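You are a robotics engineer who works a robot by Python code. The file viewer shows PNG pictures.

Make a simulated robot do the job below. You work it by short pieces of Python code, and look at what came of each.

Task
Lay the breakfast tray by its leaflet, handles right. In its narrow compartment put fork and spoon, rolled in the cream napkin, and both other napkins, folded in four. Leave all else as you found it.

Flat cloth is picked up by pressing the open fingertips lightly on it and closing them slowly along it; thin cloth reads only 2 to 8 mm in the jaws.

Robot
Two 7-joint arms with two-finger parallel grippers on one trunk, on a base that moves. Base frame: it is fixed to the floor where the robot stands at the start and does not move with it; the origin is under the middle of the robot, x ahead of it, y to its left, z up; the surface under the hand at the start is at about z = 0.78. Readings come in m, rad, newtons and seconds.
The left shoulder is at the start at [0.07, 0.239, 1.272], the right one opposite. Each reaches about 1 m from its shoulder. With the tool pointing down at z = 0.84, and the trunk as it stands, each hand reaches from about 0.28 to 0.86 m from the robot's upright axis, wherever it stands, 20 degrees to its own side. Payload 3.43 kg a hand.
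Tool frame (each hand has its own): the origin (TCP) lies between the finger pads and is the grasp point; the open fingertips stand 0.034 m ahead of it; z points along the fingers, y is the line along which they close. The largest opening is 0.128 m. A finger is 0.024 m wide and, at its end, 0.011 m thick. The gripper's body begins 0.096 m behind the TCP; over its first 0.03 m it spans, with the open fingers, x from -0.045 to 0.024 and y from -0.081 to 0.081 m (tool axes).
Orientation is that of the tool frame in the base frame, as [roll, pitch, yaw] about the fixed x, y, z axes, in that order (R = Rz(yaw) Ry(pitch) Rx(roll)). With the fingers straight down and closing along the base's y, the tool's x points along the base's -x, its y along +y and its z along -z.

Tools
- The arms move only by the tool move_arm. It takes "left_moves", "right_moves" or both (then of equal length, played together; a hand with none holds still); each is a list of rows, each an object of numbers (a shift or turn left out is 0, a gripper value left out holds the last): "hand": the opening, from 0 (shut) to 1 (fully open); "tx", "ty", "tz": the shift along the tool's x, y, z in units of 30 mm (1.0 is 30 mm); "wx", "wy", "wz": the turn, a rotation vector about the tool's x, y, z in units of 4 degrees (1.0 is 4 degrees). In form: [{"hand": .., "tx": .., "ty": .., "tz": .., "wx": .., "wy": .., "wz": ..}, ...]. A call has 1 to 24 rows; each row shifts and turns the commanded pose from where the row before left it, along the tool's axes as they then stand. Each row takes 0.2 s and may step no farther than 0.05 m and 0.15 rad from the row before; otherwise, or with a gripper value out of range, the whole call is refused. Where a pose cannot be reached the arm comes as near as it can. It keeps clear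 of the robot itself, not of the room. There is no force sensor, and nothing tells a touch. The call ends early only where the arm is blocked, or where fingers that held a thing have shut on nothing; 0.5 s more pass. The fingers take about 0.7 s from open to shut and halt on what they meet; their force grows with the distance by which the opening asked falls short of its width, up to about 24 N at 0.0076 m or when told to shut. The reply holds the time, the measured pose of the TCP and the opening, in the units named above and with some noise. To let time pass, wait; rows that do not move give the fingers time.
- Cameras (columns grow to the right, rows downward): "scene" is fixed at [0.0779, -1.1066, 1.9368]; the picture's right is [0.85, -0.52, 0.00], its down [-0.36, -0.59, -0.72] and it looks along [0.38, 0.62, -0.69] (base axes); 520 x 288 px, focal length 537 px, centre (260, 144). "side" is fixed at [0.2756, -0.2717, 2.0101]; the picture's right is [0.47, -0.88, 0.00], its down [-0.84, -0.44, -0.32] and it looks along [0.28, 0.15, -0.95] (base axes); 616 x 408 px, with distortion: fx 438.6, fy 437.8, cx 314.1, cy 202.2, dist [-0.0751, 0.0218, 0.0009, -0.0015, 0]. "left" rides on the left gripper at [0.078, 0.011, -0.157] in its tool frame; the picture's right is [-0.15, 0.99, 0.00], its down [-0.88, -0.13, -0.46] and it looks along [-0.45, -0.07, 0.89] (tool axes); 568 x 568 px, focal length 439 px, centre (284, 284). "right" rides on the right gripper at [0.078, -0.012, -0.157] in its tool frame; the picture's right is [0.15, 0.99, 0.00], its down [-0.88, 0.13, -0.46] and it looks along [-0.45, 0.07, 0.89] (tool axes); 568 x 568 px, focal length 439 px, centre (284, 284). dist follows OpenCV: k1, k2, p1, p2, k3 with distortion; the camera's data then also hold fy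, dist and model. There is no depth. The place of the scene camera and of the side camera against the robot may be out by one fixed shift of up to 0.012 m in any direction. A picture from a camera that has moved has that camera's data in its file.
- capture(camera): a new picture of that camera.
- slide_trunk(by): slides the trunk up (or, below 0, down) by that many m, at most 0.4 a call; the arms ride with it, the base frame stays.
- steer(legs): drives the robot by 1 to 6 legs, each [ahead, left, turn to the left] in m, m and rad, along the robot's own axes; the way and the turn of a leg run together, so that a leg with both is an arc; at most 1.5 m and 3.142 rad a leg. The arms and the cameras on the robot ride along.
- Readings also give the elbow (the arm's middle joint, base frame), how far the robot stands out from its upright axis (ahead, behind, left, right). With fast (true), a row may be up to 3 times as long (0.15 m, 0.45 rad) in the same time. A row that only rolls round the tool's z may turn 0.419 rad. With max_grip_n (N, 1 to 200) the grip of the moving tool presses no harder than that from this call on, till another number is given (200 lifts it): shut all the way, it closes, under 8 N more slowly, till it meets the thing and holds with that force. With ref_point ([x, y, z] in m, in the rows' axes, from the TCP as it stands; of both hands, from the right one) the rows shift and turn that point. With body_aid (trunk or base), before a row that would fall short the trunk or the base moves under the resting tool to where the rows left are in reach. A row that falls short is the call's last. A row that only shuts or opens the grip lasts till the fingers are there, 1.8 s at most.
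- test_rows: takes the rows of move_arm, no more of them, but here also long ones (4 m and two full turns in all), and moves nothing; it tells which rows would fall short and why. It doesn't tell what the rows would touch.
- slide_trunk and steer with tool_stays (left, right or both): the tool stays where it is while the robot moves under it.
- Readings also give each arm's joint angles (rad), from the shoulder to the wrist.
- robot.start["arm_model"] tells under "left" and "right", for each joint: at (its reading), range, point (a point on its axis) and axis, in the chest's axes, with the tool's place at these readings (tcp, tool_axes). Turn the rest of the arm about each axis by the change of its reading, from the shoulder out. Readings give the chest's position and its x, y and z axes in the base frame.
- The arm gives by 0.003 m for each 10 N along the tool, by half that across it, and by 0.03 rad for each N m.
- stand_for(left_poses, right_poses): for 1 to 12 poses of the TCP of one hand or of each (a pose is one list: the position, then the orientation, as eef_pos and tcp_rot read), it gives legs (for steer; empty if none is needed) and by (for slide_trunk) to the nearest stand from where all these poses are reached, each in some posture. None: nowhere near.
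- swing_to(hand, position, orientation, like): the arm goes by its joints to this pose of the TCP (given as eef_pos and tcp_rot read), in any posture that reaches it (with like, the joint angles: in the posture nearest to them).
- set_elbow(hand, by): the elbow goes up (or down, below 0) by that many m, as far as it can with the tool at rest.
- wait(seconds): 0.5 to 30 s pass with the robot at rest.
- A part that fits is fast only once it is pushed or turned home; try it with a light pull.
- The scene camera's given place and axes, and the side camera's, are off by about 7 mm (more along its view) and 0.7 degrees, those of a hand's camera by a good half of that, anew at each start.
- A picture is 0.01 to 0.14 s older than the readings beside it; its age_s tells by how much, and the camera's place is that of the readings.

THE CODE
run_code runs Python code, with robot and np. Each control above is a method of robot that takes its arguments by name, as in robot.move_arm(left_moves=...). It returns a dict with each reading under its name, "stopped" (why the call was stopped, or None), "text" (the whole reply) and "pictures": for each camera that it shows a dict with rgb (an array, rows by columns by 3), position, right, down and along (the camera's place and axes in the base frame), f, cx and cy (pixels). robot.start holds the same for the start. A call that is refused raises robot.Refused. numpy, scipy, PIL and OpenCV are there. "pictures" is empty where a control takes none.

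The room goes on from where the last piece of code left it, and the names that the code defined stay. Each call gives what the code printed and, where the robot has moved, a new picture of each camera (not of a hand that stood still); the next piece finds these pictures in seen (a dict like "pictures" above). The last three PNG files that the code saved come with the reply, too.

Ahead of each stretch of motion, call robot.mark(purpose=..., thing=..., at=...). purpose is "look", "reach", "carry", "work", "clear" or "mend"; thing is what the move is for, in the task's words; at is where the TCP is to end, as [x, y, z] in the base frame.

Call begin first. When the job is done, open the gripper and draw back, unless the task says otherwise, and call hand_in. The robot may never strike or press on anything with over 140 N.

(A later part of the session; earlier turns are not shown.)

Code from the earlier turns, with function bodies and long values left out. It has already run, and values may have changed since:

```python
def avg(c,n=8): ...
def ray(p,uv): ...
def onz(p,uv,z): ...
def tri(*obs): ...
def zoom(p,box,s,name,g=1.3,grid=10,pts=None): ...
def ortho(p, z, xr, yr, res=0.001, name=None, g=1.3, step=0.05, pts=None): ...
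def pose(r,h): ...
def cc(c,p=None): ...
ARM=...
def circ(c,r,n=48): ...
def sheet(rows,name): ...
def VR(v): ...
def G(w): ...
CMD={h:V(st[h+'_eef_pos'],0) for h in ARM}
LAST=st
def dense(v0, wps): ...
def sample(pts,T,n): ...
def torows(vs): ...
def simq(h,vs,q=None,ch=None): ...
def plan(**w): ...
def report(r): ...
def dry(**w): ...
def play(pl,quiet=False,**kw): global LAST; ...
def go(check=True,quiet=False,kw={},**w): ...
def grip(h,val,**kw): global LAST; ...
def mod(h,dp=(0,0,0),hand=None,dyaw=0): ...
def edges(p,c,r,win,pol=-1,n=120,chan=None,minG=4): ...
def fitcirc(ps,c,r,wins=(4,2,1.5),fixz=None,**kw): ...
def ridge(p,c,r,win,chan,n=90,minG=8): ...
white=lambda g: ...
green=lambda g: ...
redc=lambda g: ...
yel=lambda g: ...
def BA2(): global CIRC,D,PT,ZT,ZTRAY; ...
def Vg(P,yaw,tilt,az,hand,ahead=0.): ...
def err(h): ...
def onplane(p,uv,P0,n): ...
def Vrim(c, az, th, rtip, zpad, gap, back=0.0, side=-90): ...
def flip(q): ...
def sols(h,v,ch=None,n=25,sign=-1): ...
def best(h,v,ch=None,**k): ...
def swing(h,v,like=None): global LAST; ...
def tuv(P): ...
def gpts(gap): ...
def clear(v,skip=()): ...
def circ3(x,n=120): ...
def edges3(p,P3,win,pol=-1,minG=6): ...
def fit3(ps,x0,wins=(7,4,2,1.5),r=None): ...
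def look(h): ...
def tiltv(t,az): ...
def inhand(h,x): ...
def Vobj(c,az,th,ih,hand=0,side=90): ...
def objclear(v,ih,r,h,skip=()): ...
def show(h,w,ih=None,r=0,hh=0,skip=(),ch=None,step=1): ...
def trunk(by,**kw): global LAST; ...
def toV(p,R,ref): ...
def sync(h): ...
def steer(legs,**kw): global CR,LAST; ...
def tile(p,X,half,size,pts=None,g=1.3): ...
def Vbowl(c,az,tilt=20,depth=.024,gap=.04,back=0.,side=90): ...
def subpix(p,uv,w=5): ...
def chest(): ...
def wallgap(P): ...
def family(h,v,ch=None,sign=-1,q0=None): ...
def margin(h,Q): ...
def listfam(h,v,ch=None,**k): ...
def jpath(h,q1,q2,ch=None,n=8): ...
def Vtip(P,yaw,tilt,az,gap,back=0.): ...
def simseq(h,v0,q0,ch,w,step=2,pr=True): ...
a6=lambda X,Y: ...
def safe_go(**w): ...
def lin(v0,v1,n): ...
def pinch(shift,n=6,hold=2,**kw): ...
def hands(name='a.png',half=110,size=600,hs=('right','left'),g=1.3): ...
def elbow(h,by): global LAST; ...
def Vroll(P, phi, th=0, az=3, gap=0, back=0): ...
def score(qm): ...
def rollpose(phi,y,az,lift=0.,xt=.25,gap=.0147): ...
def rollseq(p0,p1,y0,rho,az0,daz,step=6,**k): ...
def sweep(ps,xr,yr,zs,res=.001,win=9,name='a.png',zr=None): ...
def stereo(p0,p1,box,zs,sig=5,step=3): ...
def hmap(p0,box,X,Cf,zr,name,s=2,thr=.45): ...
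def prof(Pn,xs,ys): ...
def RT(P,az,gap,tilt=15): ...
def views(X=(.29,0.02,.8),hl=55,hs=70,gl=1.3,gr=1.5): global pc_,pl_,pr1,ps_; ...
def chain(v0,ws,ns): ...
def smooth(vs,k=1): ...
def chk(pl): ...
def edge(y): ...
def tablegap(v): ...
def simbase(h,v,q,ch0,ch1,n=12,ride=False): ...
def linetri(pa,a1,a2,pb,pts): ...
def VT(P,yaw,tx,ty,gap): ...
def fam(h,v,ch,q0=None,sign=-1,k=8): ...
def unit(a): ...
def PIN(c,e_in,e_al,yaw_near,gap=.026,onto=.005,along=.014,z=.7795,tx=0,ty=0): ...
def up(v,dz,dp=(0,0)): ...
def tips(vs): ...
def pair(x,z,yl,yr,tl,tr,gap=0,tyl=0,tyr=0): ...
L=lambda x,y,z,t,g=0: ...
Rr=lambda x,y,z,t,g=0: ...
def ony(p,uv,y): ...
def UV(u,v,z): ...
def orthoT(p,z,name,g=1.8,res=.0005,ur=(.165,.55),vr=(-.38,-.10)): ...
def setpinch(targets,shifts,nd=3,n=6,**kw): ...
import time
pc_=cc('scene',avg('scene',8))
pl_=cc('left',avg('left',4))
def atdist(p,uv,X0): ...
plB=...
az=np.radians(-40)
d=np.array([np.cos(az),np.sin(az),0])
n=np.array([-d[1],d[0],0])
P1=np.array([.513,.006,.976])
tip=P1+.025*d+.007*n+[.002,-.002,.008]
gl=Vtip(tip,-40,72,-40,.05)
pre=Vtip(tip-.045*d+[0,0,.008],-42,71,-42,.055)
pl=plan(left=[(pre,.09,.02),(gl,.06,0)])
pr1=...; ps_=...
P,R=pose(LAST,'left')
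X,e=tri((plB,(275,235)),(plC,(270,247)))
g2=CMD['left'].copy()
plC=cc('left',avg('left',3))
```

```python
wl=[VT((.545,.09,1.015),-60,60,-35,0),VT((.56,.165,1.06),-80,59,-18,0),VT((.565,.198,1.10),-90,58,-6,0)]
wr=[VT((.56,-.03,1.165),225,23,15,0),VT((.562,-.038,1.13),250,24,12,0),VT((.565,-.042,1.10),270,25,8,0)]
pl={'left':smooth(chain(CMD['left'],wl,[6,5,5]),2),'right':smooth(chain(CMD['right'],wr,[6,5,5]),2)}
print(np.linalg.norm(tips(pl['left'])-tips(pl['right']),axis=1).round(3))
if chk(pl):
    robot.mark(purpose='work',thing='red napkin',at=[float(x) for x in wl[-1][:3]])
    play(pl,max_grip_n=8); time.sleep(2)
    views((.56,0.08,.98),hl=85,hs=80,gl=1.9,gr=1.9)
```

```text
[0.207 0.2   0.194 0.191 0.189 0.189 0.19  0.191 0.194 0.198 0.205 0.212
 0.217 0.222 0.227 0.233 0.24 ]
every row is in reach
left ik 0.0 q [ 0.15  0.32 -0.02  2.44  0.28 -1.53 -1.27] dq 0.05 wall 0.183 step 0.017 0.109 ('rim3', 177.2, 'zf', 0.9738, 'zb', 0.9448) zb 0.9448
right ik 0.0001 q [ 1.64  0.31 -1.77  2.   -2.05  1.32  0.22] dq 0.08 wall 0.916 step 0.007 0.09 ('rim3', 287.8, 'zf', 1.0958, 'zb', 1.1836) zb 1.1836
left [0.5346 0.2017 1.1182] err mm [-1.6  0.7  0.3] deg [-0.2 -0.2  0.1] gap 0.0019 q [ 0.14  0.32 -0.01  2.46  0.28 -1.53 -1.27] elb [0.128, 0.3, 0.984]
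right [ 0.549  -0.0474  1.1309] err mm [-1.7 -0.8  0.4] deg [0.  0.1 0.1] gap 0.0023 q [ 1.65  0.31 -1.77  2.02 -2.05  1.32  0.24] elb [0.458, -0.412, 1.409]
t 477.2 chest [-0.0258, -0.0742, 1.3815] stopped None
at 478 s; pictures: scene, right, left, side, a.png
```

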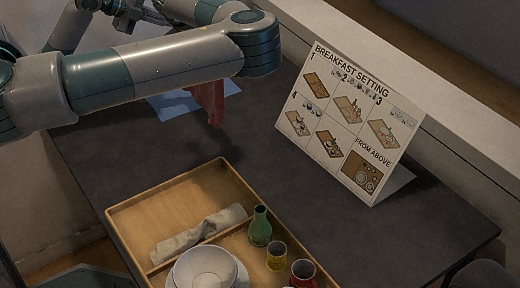

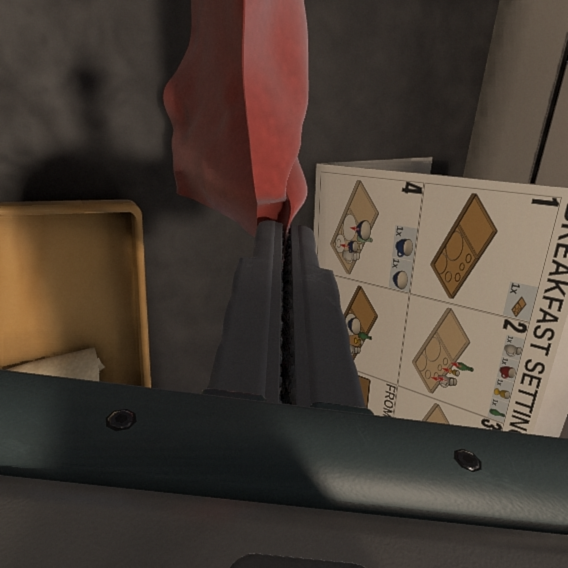

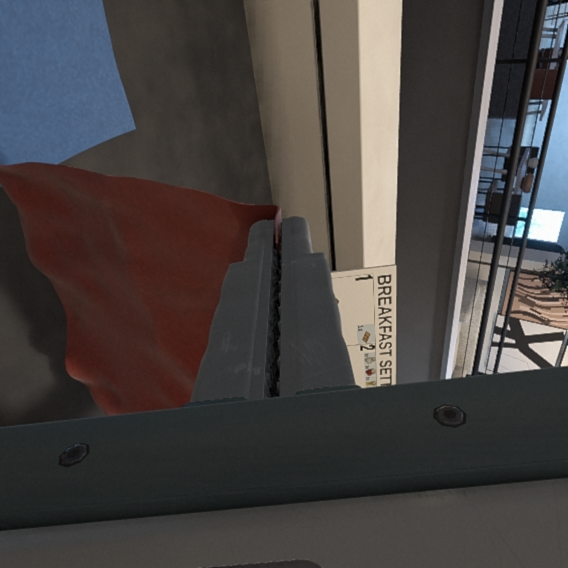

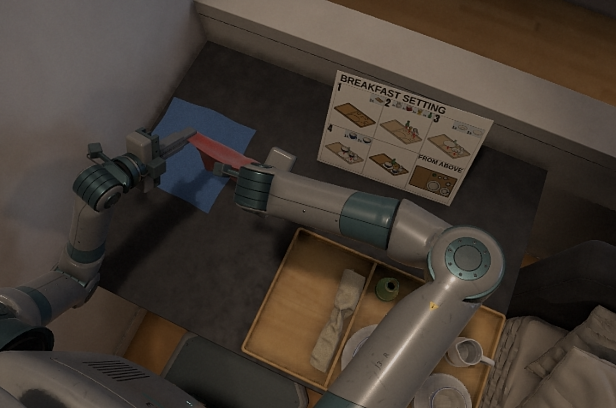

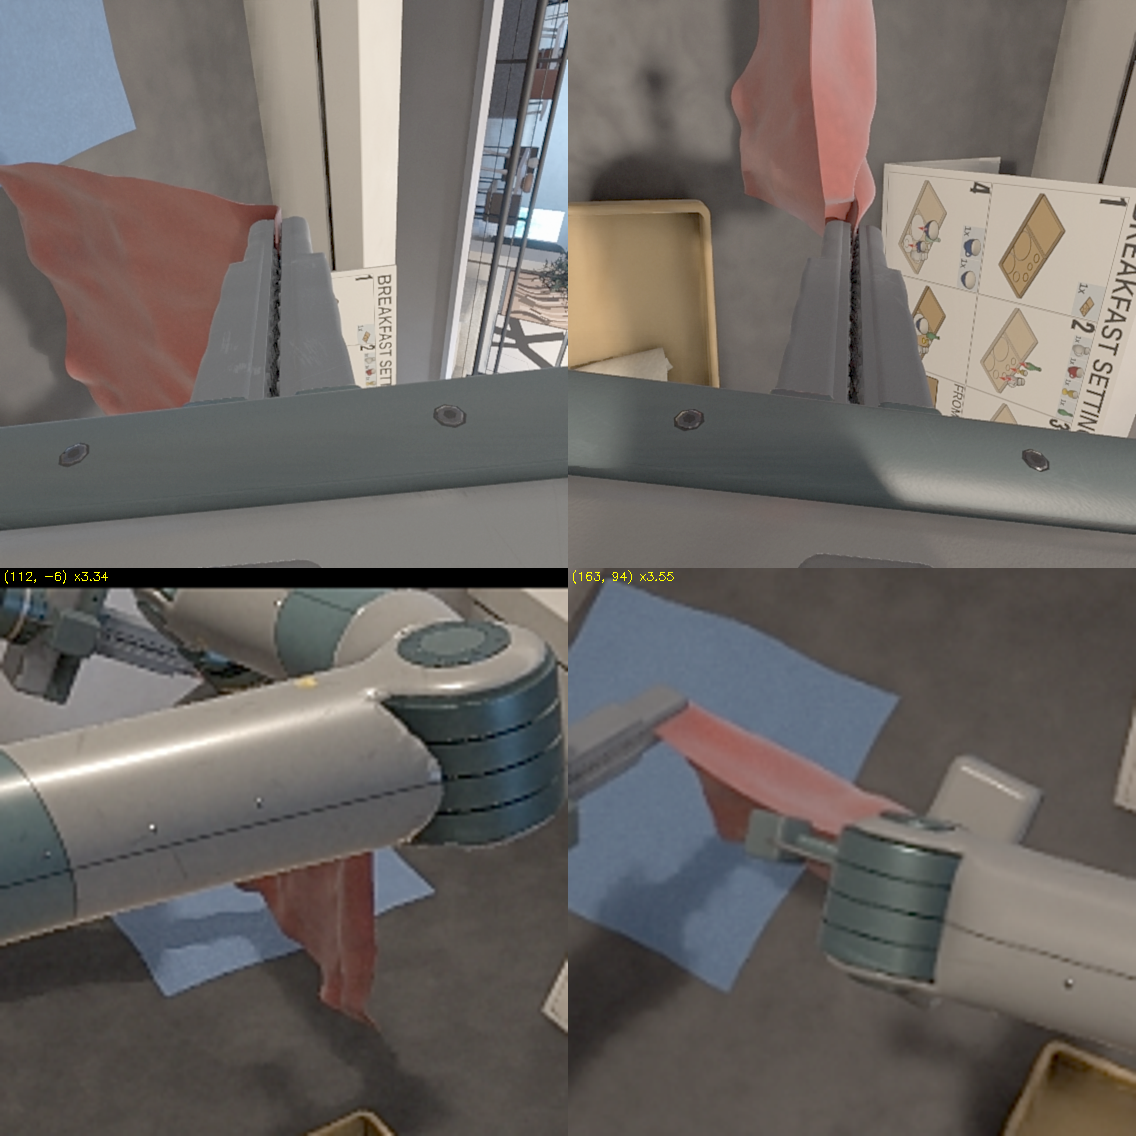

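```python
print(tri((pr1,(177,194)),(pc_,(224.9,130.8))))
print(tri((pl_,(0,172)),(ps_,(205.8,170))))
print(tri((pr1,(165,96)),(pl_,(66,367))))
print(tri((pl_,(135,129)),(ps_,(255.5,130.3))))
zoom(pr1,(140,0,340,260),4,'b.png',2.4,20)
zoom(ps_,(180,120,260,190),12,'c.png',2.2,10)
```

```text
(array([ 0.56985329, -0.05904855,  0.87502264]), [array([2.1, 0.6]), array([-0.6,  0.3])])
(array([0.55290476, 0.21214579, 0.88817207]), [array([-6.9,  3.9]), array([ 0.3, -1.7])])
(array([0.55991046, 0.02321724, 0.84995268]), [array([ 0.6, -0.1]), array([-0.5,  0.4])])
(array([0.76070487, 0.18910291, 0.78678526]), [array([-0.4,  0.4]), array([-0. , -0.2])])
at 478 s; pictures: b.png, c.png
```

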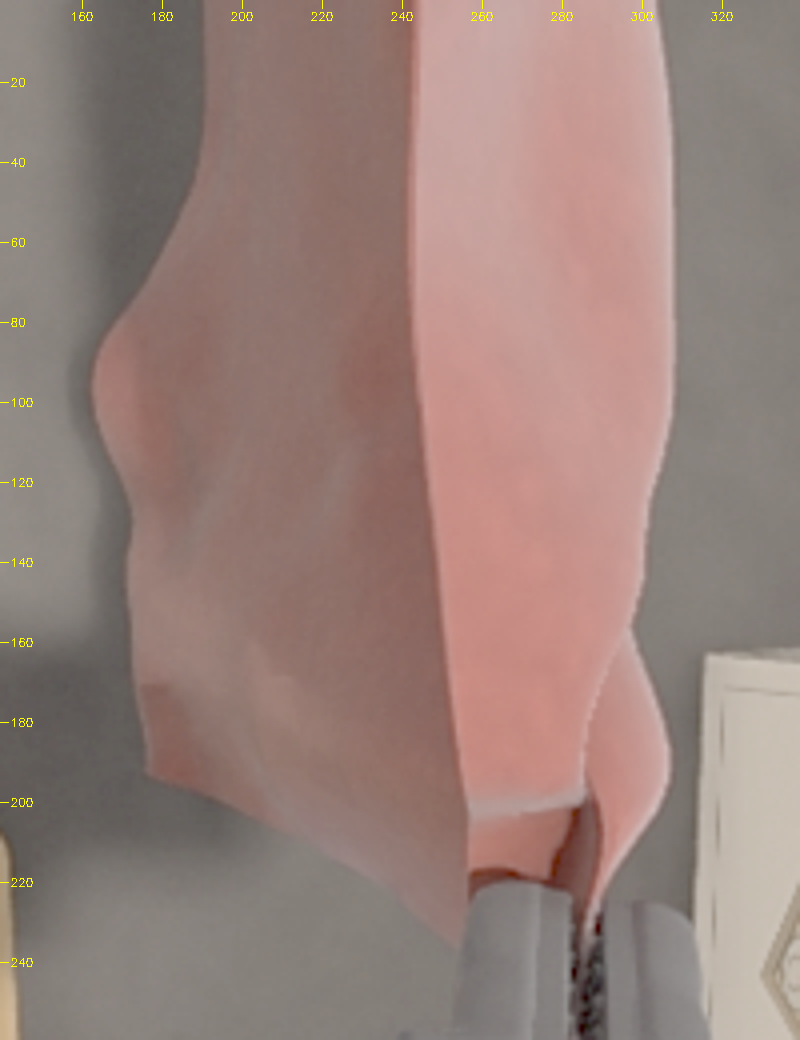

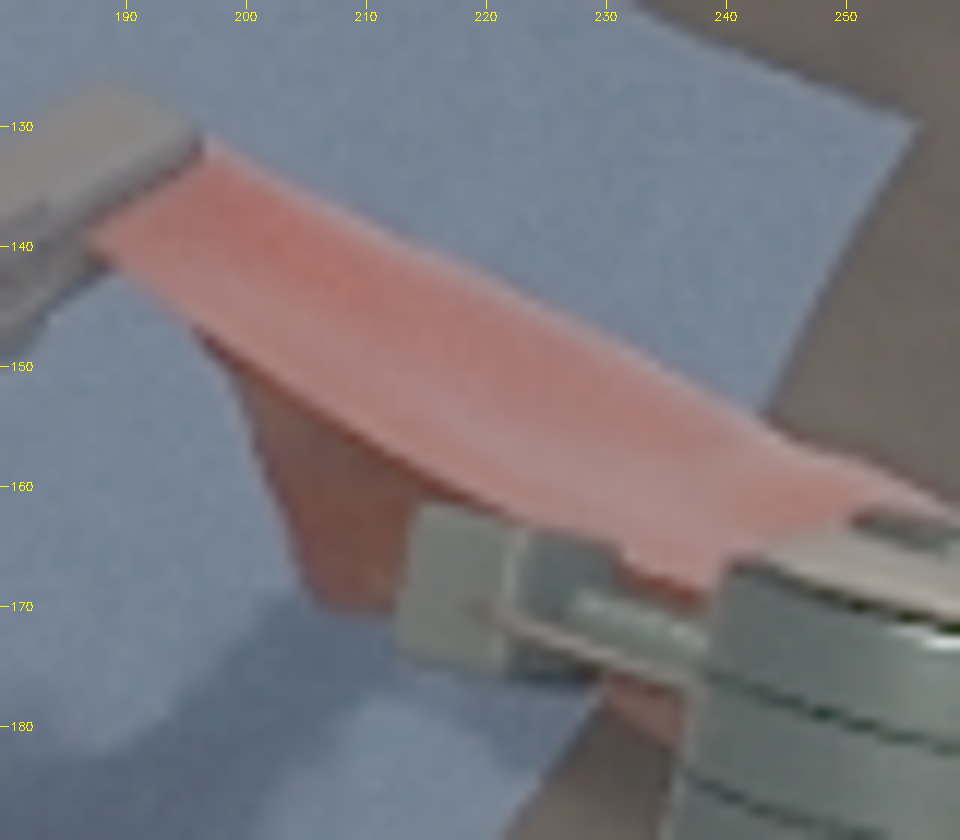

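```python
robot.mark(purpose='work',thing='red napkin',at=[.26,.195,.91])
steer([[-.092,0,0]])
for h in ARM: CMD[h][6]=0
print(tips([CMD['left'],CMD['right']]).round(4))
yl,yr=.196,-.044
W=[pair(.463,1.025,yl,yr,55,22,0,-3,4),pair(.42,.985,yl,yr,50,18),pair(.335,.925,yl,yr,42,14),pair(.275,.887,yl,yr,36,10)]
pl={'left':smooth(chain(CMD['left'],[w[0] for w in W],[4,4,6,5]),2),'right':smooth(chain(CMD['right'],[w[1] for w in W],[4,4,6,5]),2)}
if chk(pl):
    play(pl,max_grip_n=8)
    views((.36,0.08,.80),hl=75,hs=70,gl=1.7,gr=1.7)
```

```text
left [0.4497 0.2002 1.1177] err mm [0. 0. 0.] deg [-0. -0.  0.] gap 0.0019 q [ 0.14  0.32 -0.01  2.46  0.28 -1.53 -1.27] elb [0.042, 0.299, 0.984]
right [ 0.4631 -0.0484  1.1306] err mm [0. 0. 0.] deg [ 0. -0. -0.] gap 0.0023 q [ 1.65  0.31 -1.77  2.02 -2.05  1.32  0.24] elb [0.371, -0.413, 1.409]
t 479.9 chest [-0.1115, -0.0745, 1.3815] stopped None
[-0.1181, -0.0738, 0.001] [0.61, 0.3, 0.44, 0.4]
[[ 0.4785  0.1972  1.0999]
 [ 0.4774 -0.0438  1.1001]]
every row is in reach
left ik 0.0002 q [-0.43  0.29 -0.09  2.48  0.06 -1.4  -1.28] dq 0.04 wall 0.176 step 0.019 0.025 ('wall', 197.4, 'zf', 1.0911, 'zb', 1.1115) zb 0.9546
right ik 0.0002 q [ 1.29  0.13 -2.    2.1  -2.22  1.42  0.55] dq 0.03 wall 0.838 step 0.019 0.024 ('rim3', 86.9, 'zf', 0.8872, 'zb', 1.0039) zb 1.0039
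left [0.2551 0.1962 0.9146] err mm [0.1 0.2 0.1] deg [ 0.2  0.1 -0.1] gap 0.0019 q [-0.44  0.3  -0.09  2.48  0.06 -1.4  -1.28] elb [-0.192, 0.288, 0.997]
right [ 0.2686 -0.0439  0.9205] err mm [-0.5  0.1  0. ] deg [ 0.  -0.2  0.1] gap 0.0023 q [ 1.28  0.13 -2.    2.1  -2.22  1.43  0.55] elb [0.36, -0.34, 1.246]
t 484.8 chest [-0.114, -0.0743, 1.3816] stopped None
at 485 s; pictures: scene, right, left, side, a.png
```

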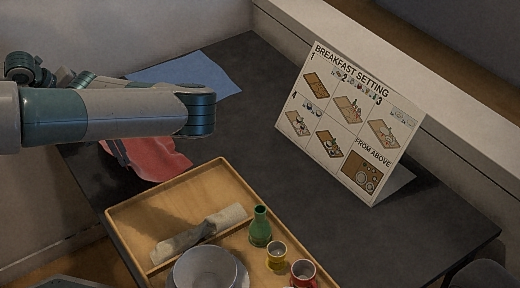

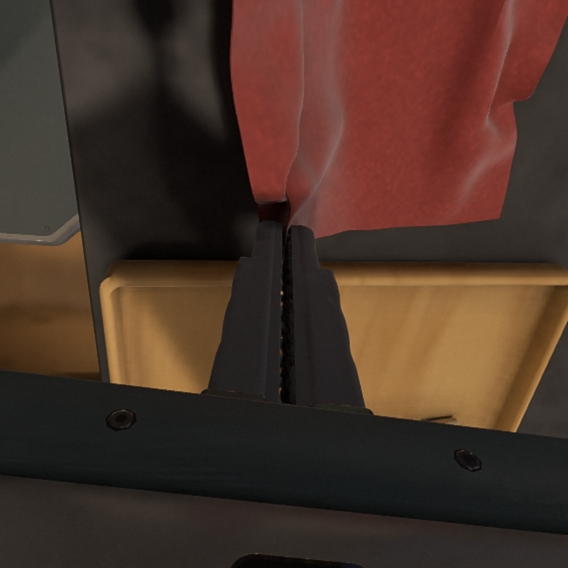

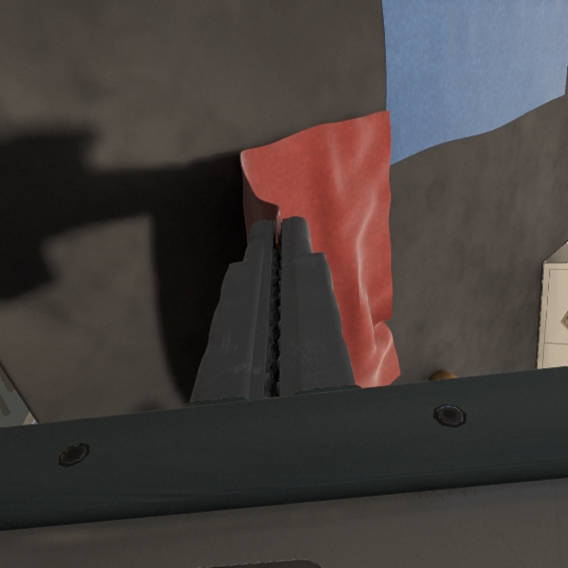

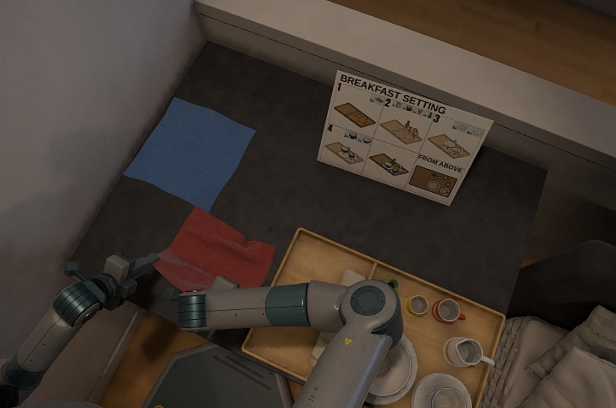

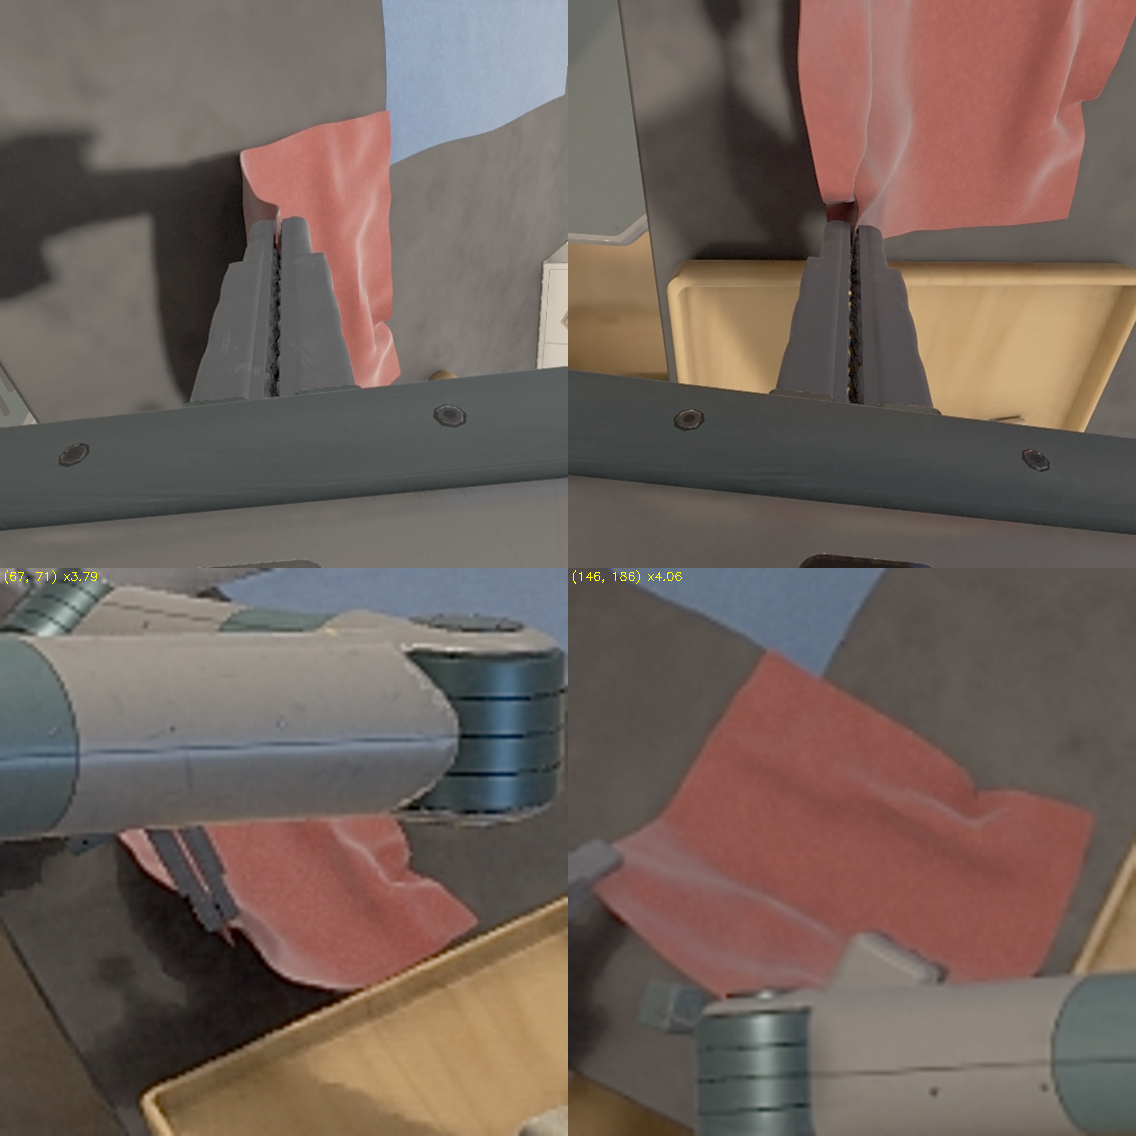

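```python
for uv in [(421,421),(454,417)]: 
    X=onz(pr1,uv,.787); print(X.round(3),tuv(X).round(3))
zoom(pr1,(400,395,480,440),12,'b.png',1.6,10)
print('R corner',onz(pr1,(500,218),.78).round(4),onz(pr1,(530,98),.78).round(4),onz(pr1,(567,2),.78).round(4),onz(pr1,(330,232),.78).round(4))
print('L corner',onz(pl_,(388,110),.78).round(4),onz(pl_,(391,165),.78).round(4),onz(pl_,(392,315),.78).round(4),onz(pl_,(300,132),.78).round(4))
ortho(ps_,.78,(.22,.52),(-.12,.26),.0004,'a.png',1.9,.02)
zoom(ps_,(330,255,385,300),16,'c.png',1.9,5)
```

```text
[ 0.468 -0.26   0.787] [ 0.451 -0.288]
[ 0.503 -0.255  0.787] [ 0.487 -0.285]
R corner [ 0.4711 -0.0499  0.78  ] [0.457  0.0364 0.78  ] [0.4571 0.0932 0.78  ] [ 0.3351 -0.0739  0.78  ]
L corner [0.4671 0.2222 0.78  ] [0.4688 0.1767 0.78  ] [0.4639 0.0256 0.78  ] [0.3745 0.2225 0.78  ]
at 485 s; pictures: b.png, a.png, c.png
```

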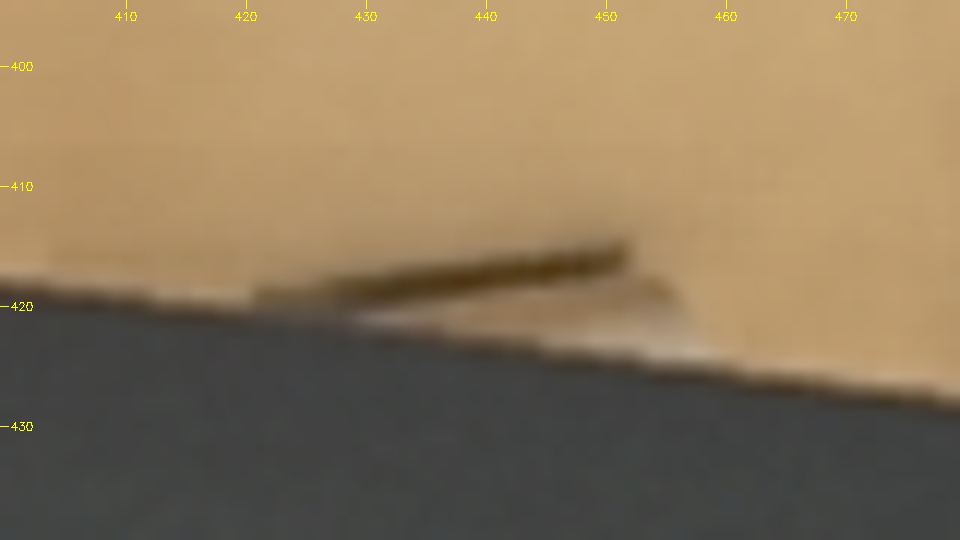

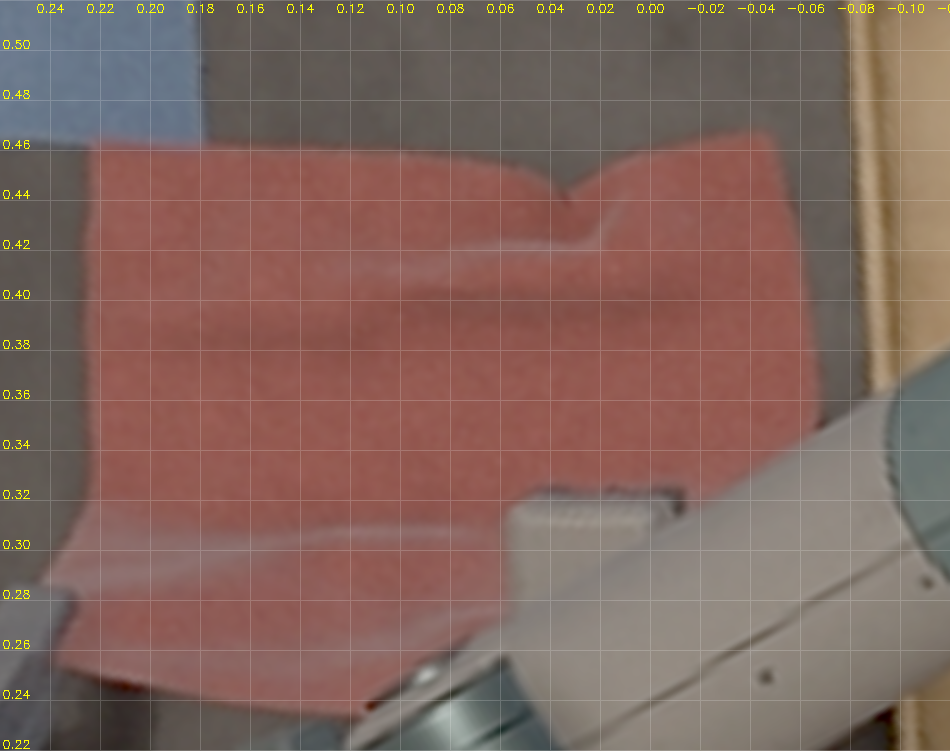

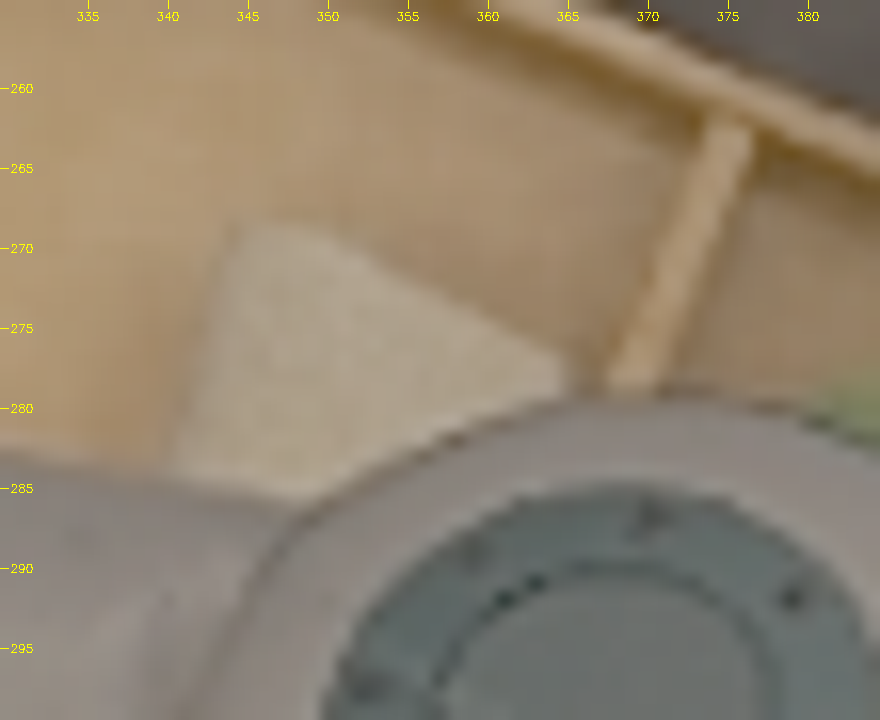

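```python
W=[pair(.312,.884,.202,-.048,27,3),pair(.37,.858,.207,-.050,14,-8),pair(.413,.822,.208,-.049,4,-17),pair(.431,.793,.208,-.047,-2,-24)]
pl={'left':smooth(chain(CMD['left'],[w[0] for w in W],[3,4,4,3]),2),'right':smooth(chain(CMD['right'],[w[1] for w in W],[3,4,4,3]),2)}
if chk(pl):
    robot.mark(purpose='work',thing='red napkin',at=[float(x) for x in W[-1][0][:3]])
    play(pl,max_grip_n=8)
    views((.40,0.08,.80),hl=75,hs=70,gl=1.7,gr=1.7)
    ortho(ps_,.785,(.28,.52),(-.12,.26),.0004,'b.png',1.9,.02)
```

```text
every row is in reach
left ik 0.0 q [ 0.32  0.24 -0.19  1.59  0.31 -1.9  -1.37] dq 0.1 wall 0.173 step 0.017 0.056 ('wall', 206.2, 'zf', 0.8747, 'zb', 0.9702) zb 0.9207
right ik 0.0 q [ 1.14 -0.03 -1.82  0.8  -1.41  1.38 -0.75] dq 0.15 wall 0.765 step 0.017 0.048 ('rim3', 23.6, 'zf', 0.7906, 'zb', 0.8857) zb 0.8857
left [0.4315 0.2084 0.8273] err mm [-0.7  0.4  0.3] deg [-0.1  0.1 -0.1] gap 0.0019 q [ 0.31  0.25 -0.19  1.62  0.32 -1.9  -1.36] elb [0.11, 0.266, 0.996]
right [ 0.4441 -0.0469  0.8249] err mm [-0.7  0.1  0.8] deg [ 0.2 -0.3  0.1] gap 0.0023 q [ 1.14 -0.01 -1.81  0.86 -1.43  1.37 -0.71] elb [0.339, -0.279, 1.196]
t 488.1 chest [-0.112, -0.0742, 1.3815] stopped None
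at 488 s; pictures: scene, right, left, side, a.png, b.png
```

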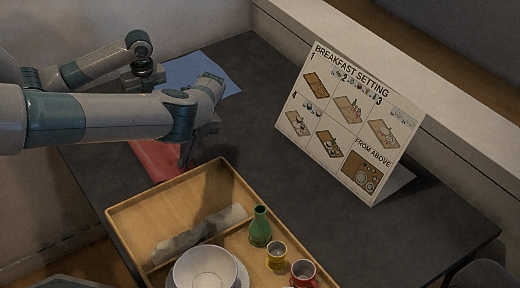

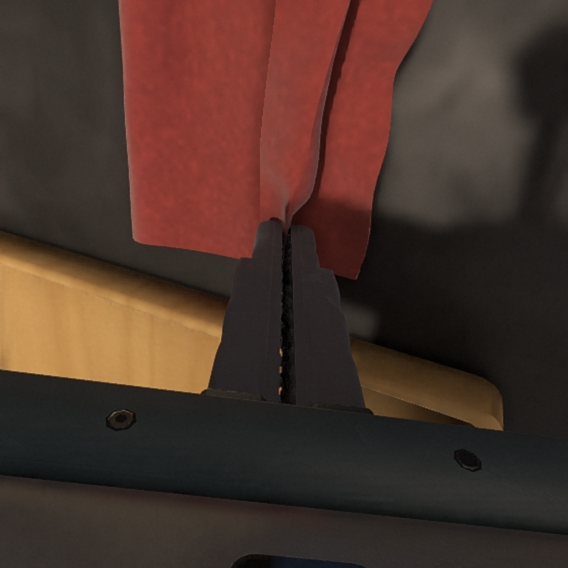

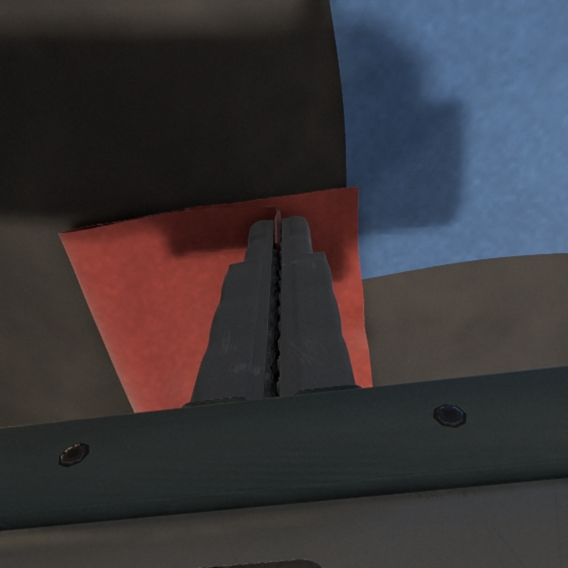

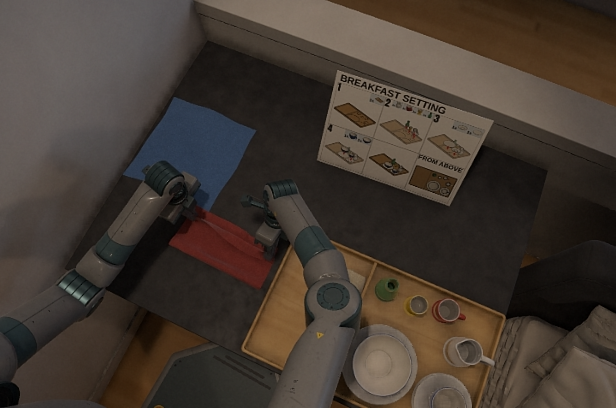

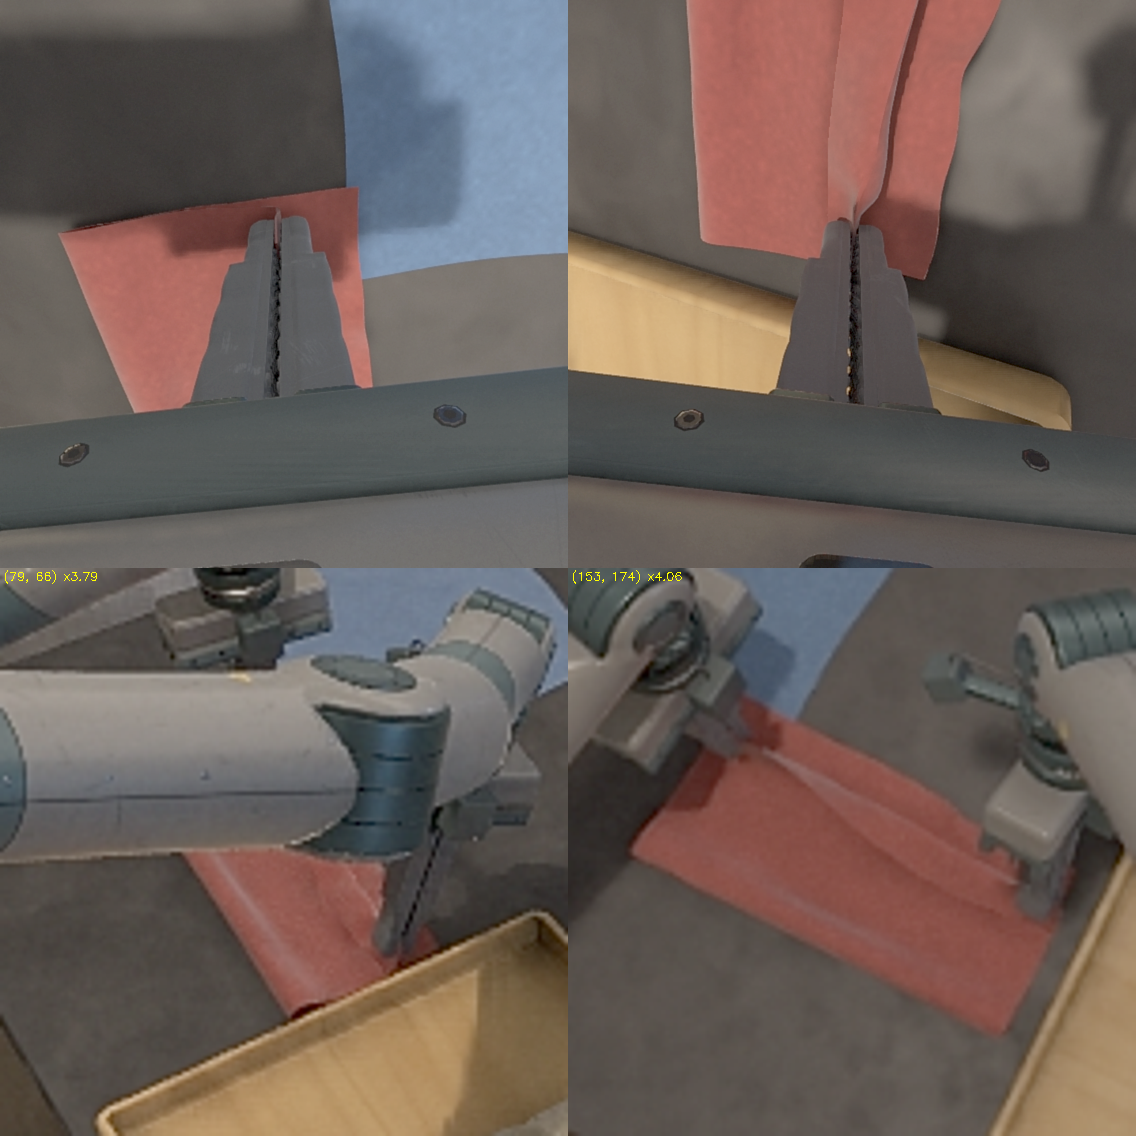

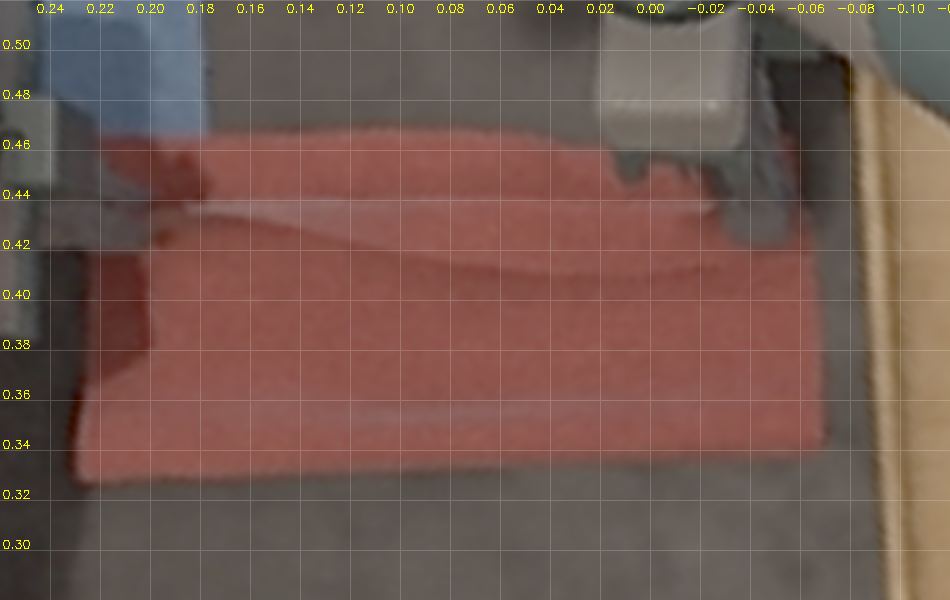

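```python
W=[pair(.439,.792,.208,-.047,-1,-20,.032),pair(.441,.791,.208,-.047,0,-18,.032),pair(.478,.790,.208,-.046,5,-8,.032),pair(.492,.815,.212,-.040,10,-3,.032)]
W.append((VT((.50,.25,.86),-90,24,0,.034),VT((.47,-.01,.86),255,0,0,.036)))
ns=[3,1,5,2,4]
pl={'left':smooth(chain(CMD['left'],[w[0] for w in W],ns)),'right':smooth(chain(CMD['right'],[w[1] for w in W],ns))}
if chk(pl):
    robot.mark(purpose='clear',thing='red napkin',at=[float(x) for x in W[-1][1][:3]])
    play(pl,max_grip_n=8)
    views((.40,0.08,.80),hl=75,hs=70,gl=1.7,gr=1.7)
    ortho(ps_,.785,(.28,.52),(-.12,.26),.0004,'b.png',1.9,.02)
```

```text
every row is in reach
left ik 0.0002 q [ 0.23  0.33 -0.11  1.83  0.3  -1.6  -1.39] dq 0.05 wall 0.18 step 0.014 0.061 ('wall', 169.8, 'zf', 0.8507, 'zb', 0.9527) zb 0.9154
right ik 0.0002 q [ 1.31  0.06 -1.89  1.31 -1.75  1.19  0.03] dq 0.11 wall 0.767 step 0.015 0.067 ('rim3', 21.3, 'zf', 0.7875, 'zb', 0.907) zb 0.8857
left [0.4855 0.2504 0.8911] err mm [-0.7  0.4  0. ] deg [-0.  -0.1 -0.2] gap 0.0349 q [ 0.22  0.32 -0.09  1.85  0.3  -1.6  -1.4 ] elb [0.071, 0.297, 0.991]
right [ 0.4695 -0.0102  0.8943] err mm [-0.5 -0.2  0.3] deg [ 0.1 -0.2 -0.1] gap 0.0353 q [ 1.31  0.06 -1.89  1.33 -1.77  1.19  0.05] elb [0.366, -0.308, 1.262]
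t 491.9 chest [-0.1117, -0.0742, 1.3817] stopped None
at 492 s; pictures: scene, right, left, side, a.png, b.png
```

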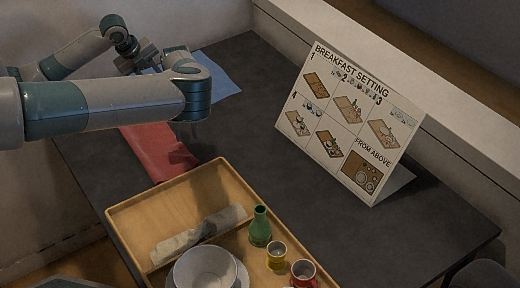

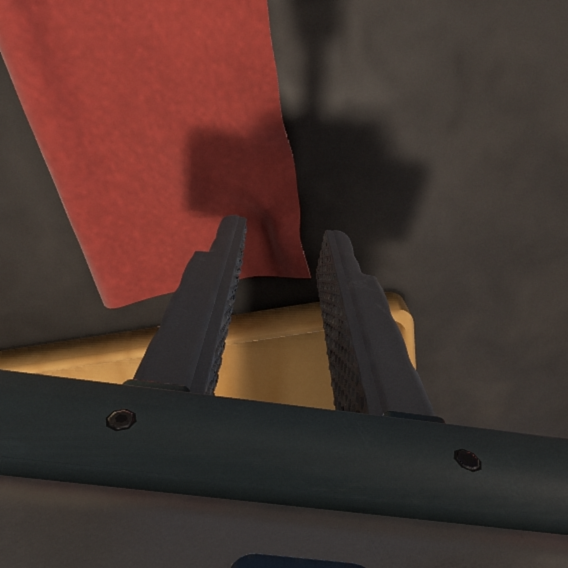

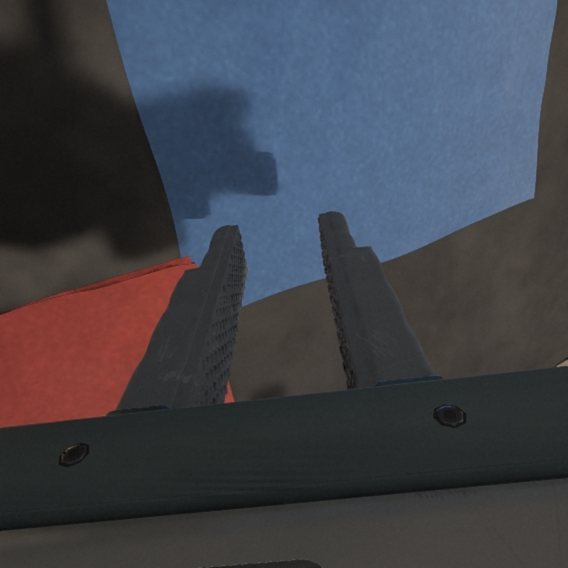

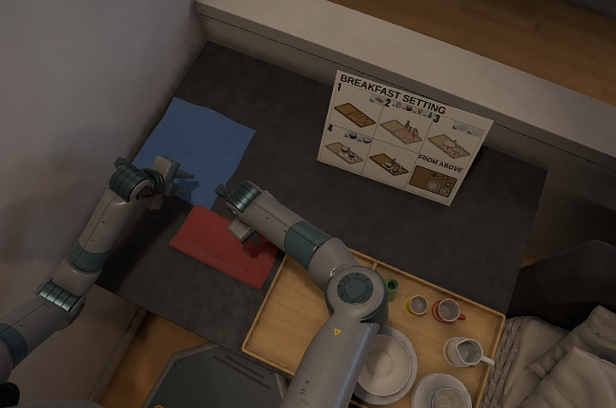

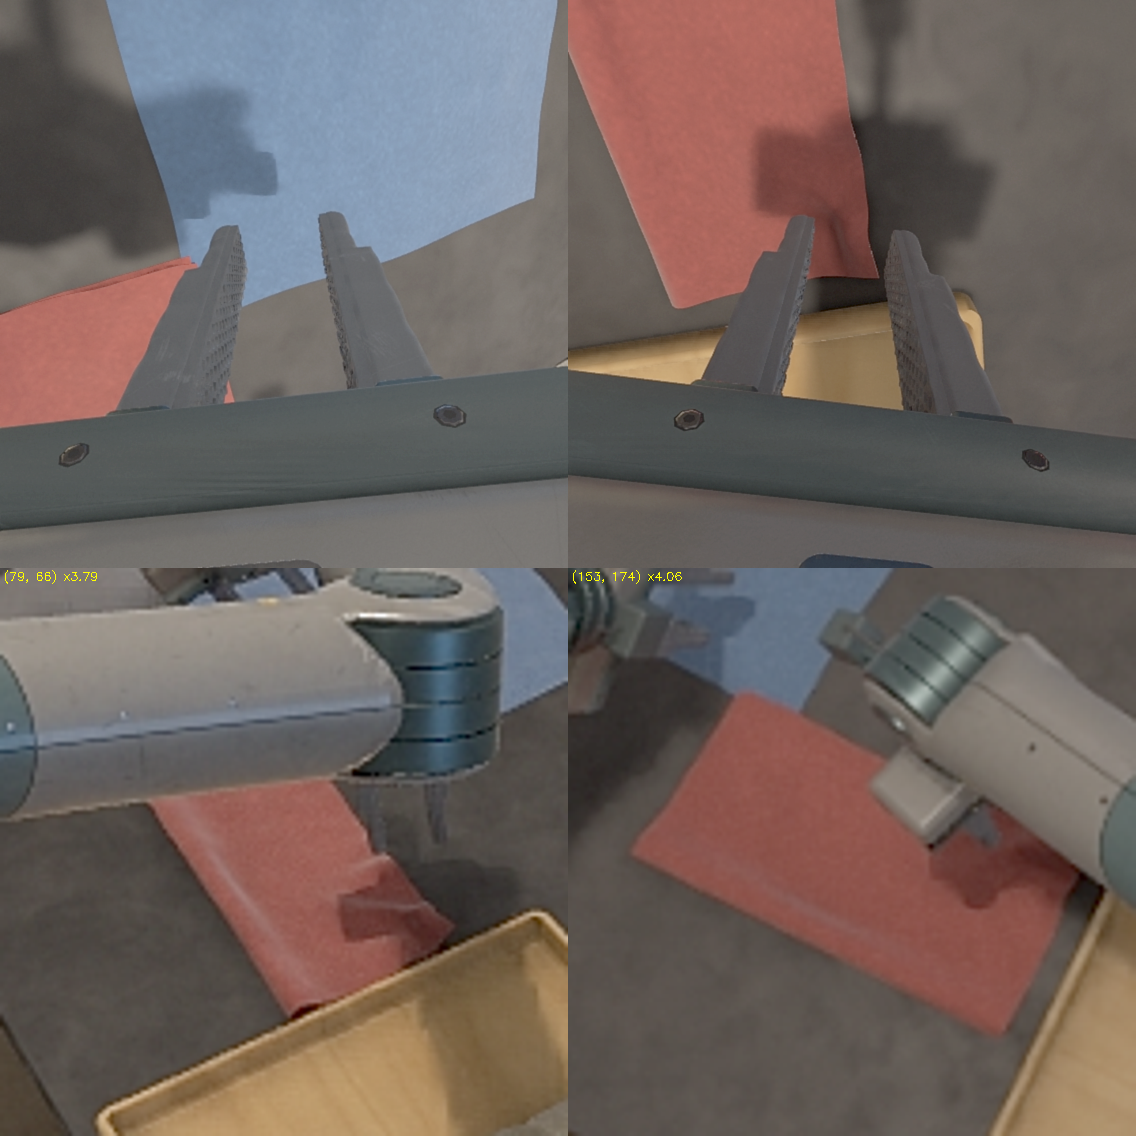

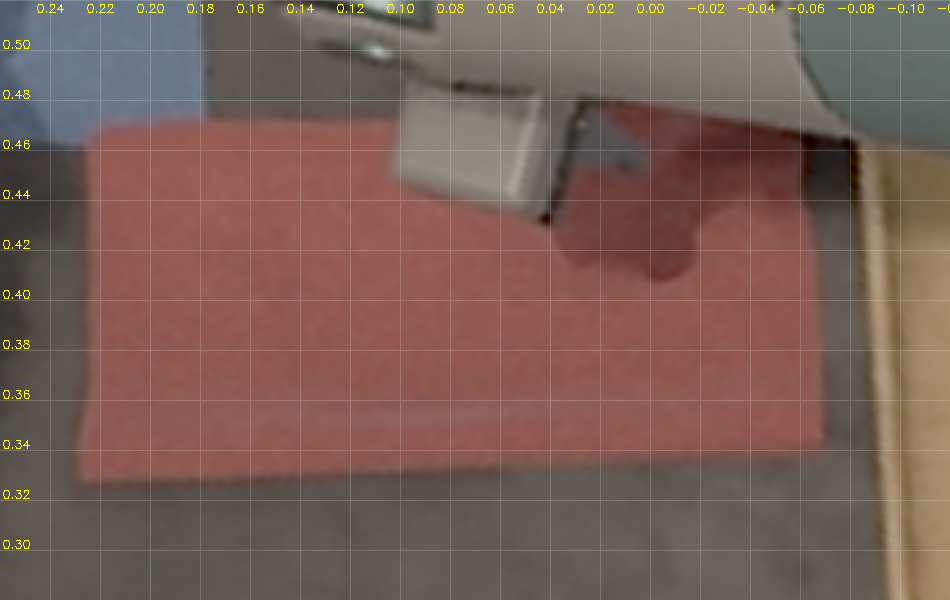

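```python
print([onz(pr1,uv,.783).round(4) for uv in [(108,307),(310,277),(0,52),(268,2)]],[onz(pl_,uv,.783).round(4) for uv in [(191,258),(0,315)]])
c=np.array([.400,.0795]); yw=181.7
h0=VT((c[0]+.012,c[1]-.012,.835),yw+12,0,0,.046); a=VT((*c,.7795),yw,0,0,.046); a2=VT((*c,.7795),yw,0,0,0)
pl=plan(right=[(h0,.15,.02),(up(a,.012),.1,0)])
pl['right']=np.vstack([pl['right'],lin(up(a,.012),a,2)[1:],a,lin(a,a2,9)[1:],a2,a2])
if chk(pl):
    robot.mark(purpose='reach',thing='red napkin',at=[float(x) for x in a[:3]])
    play(pl,max_grip_n=8)
    views((.40,0.08,.80),hl=75,hs=70,gl=1.7,gr=1.7)
```

```text
[array([ 0.3394, -0.074 ,  0.783 ]), array([ 0.4831, -0.0659,  0.783 ]), array([0.3276, 0.0874, 0.783 ]), array([0.4743, 0.0946, 0.783 ])] [array([0.4693, 0.2246, 0.783 ]), array([0.3633, 0.2236, 0.783 ])]
every row is in reach
right ik 0.0002 q [ 1.1  -0.14 -1.85  1.15 -1.94  1.2   1.39] dq 0.16 wall 0.719 step 0.019 0.141 ('rim3', 73.5, 'zf', 0.862, 'zb', 0.99) zb 0.9095
left [0.4855 0.2504 0.8912] err mm [-0.7  0.4  0.1] deg [-0.  -0.1 -0.2] gap 0.0349 q [ 0.22  0.32 -0.09  1.84  0.29 -1.6  -1.4 ] elb [0.072, 0.296, 0.991]
right [0.3998 0.0797 0.8155] err mm [-0.2  0.2  2. ] deg [-0.1 -0.1 -0.1] gap 0.0021 q [ 1.1  -0.14 -1.86  1.16 -1.94  1.2   1.41] elb [0.324, -0.225, 1.185]
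t 498.8 chest [-0.1127, -0.0737, 1.3817] stopped None
at 499 s; pictures: scene, right, side, a.png
```

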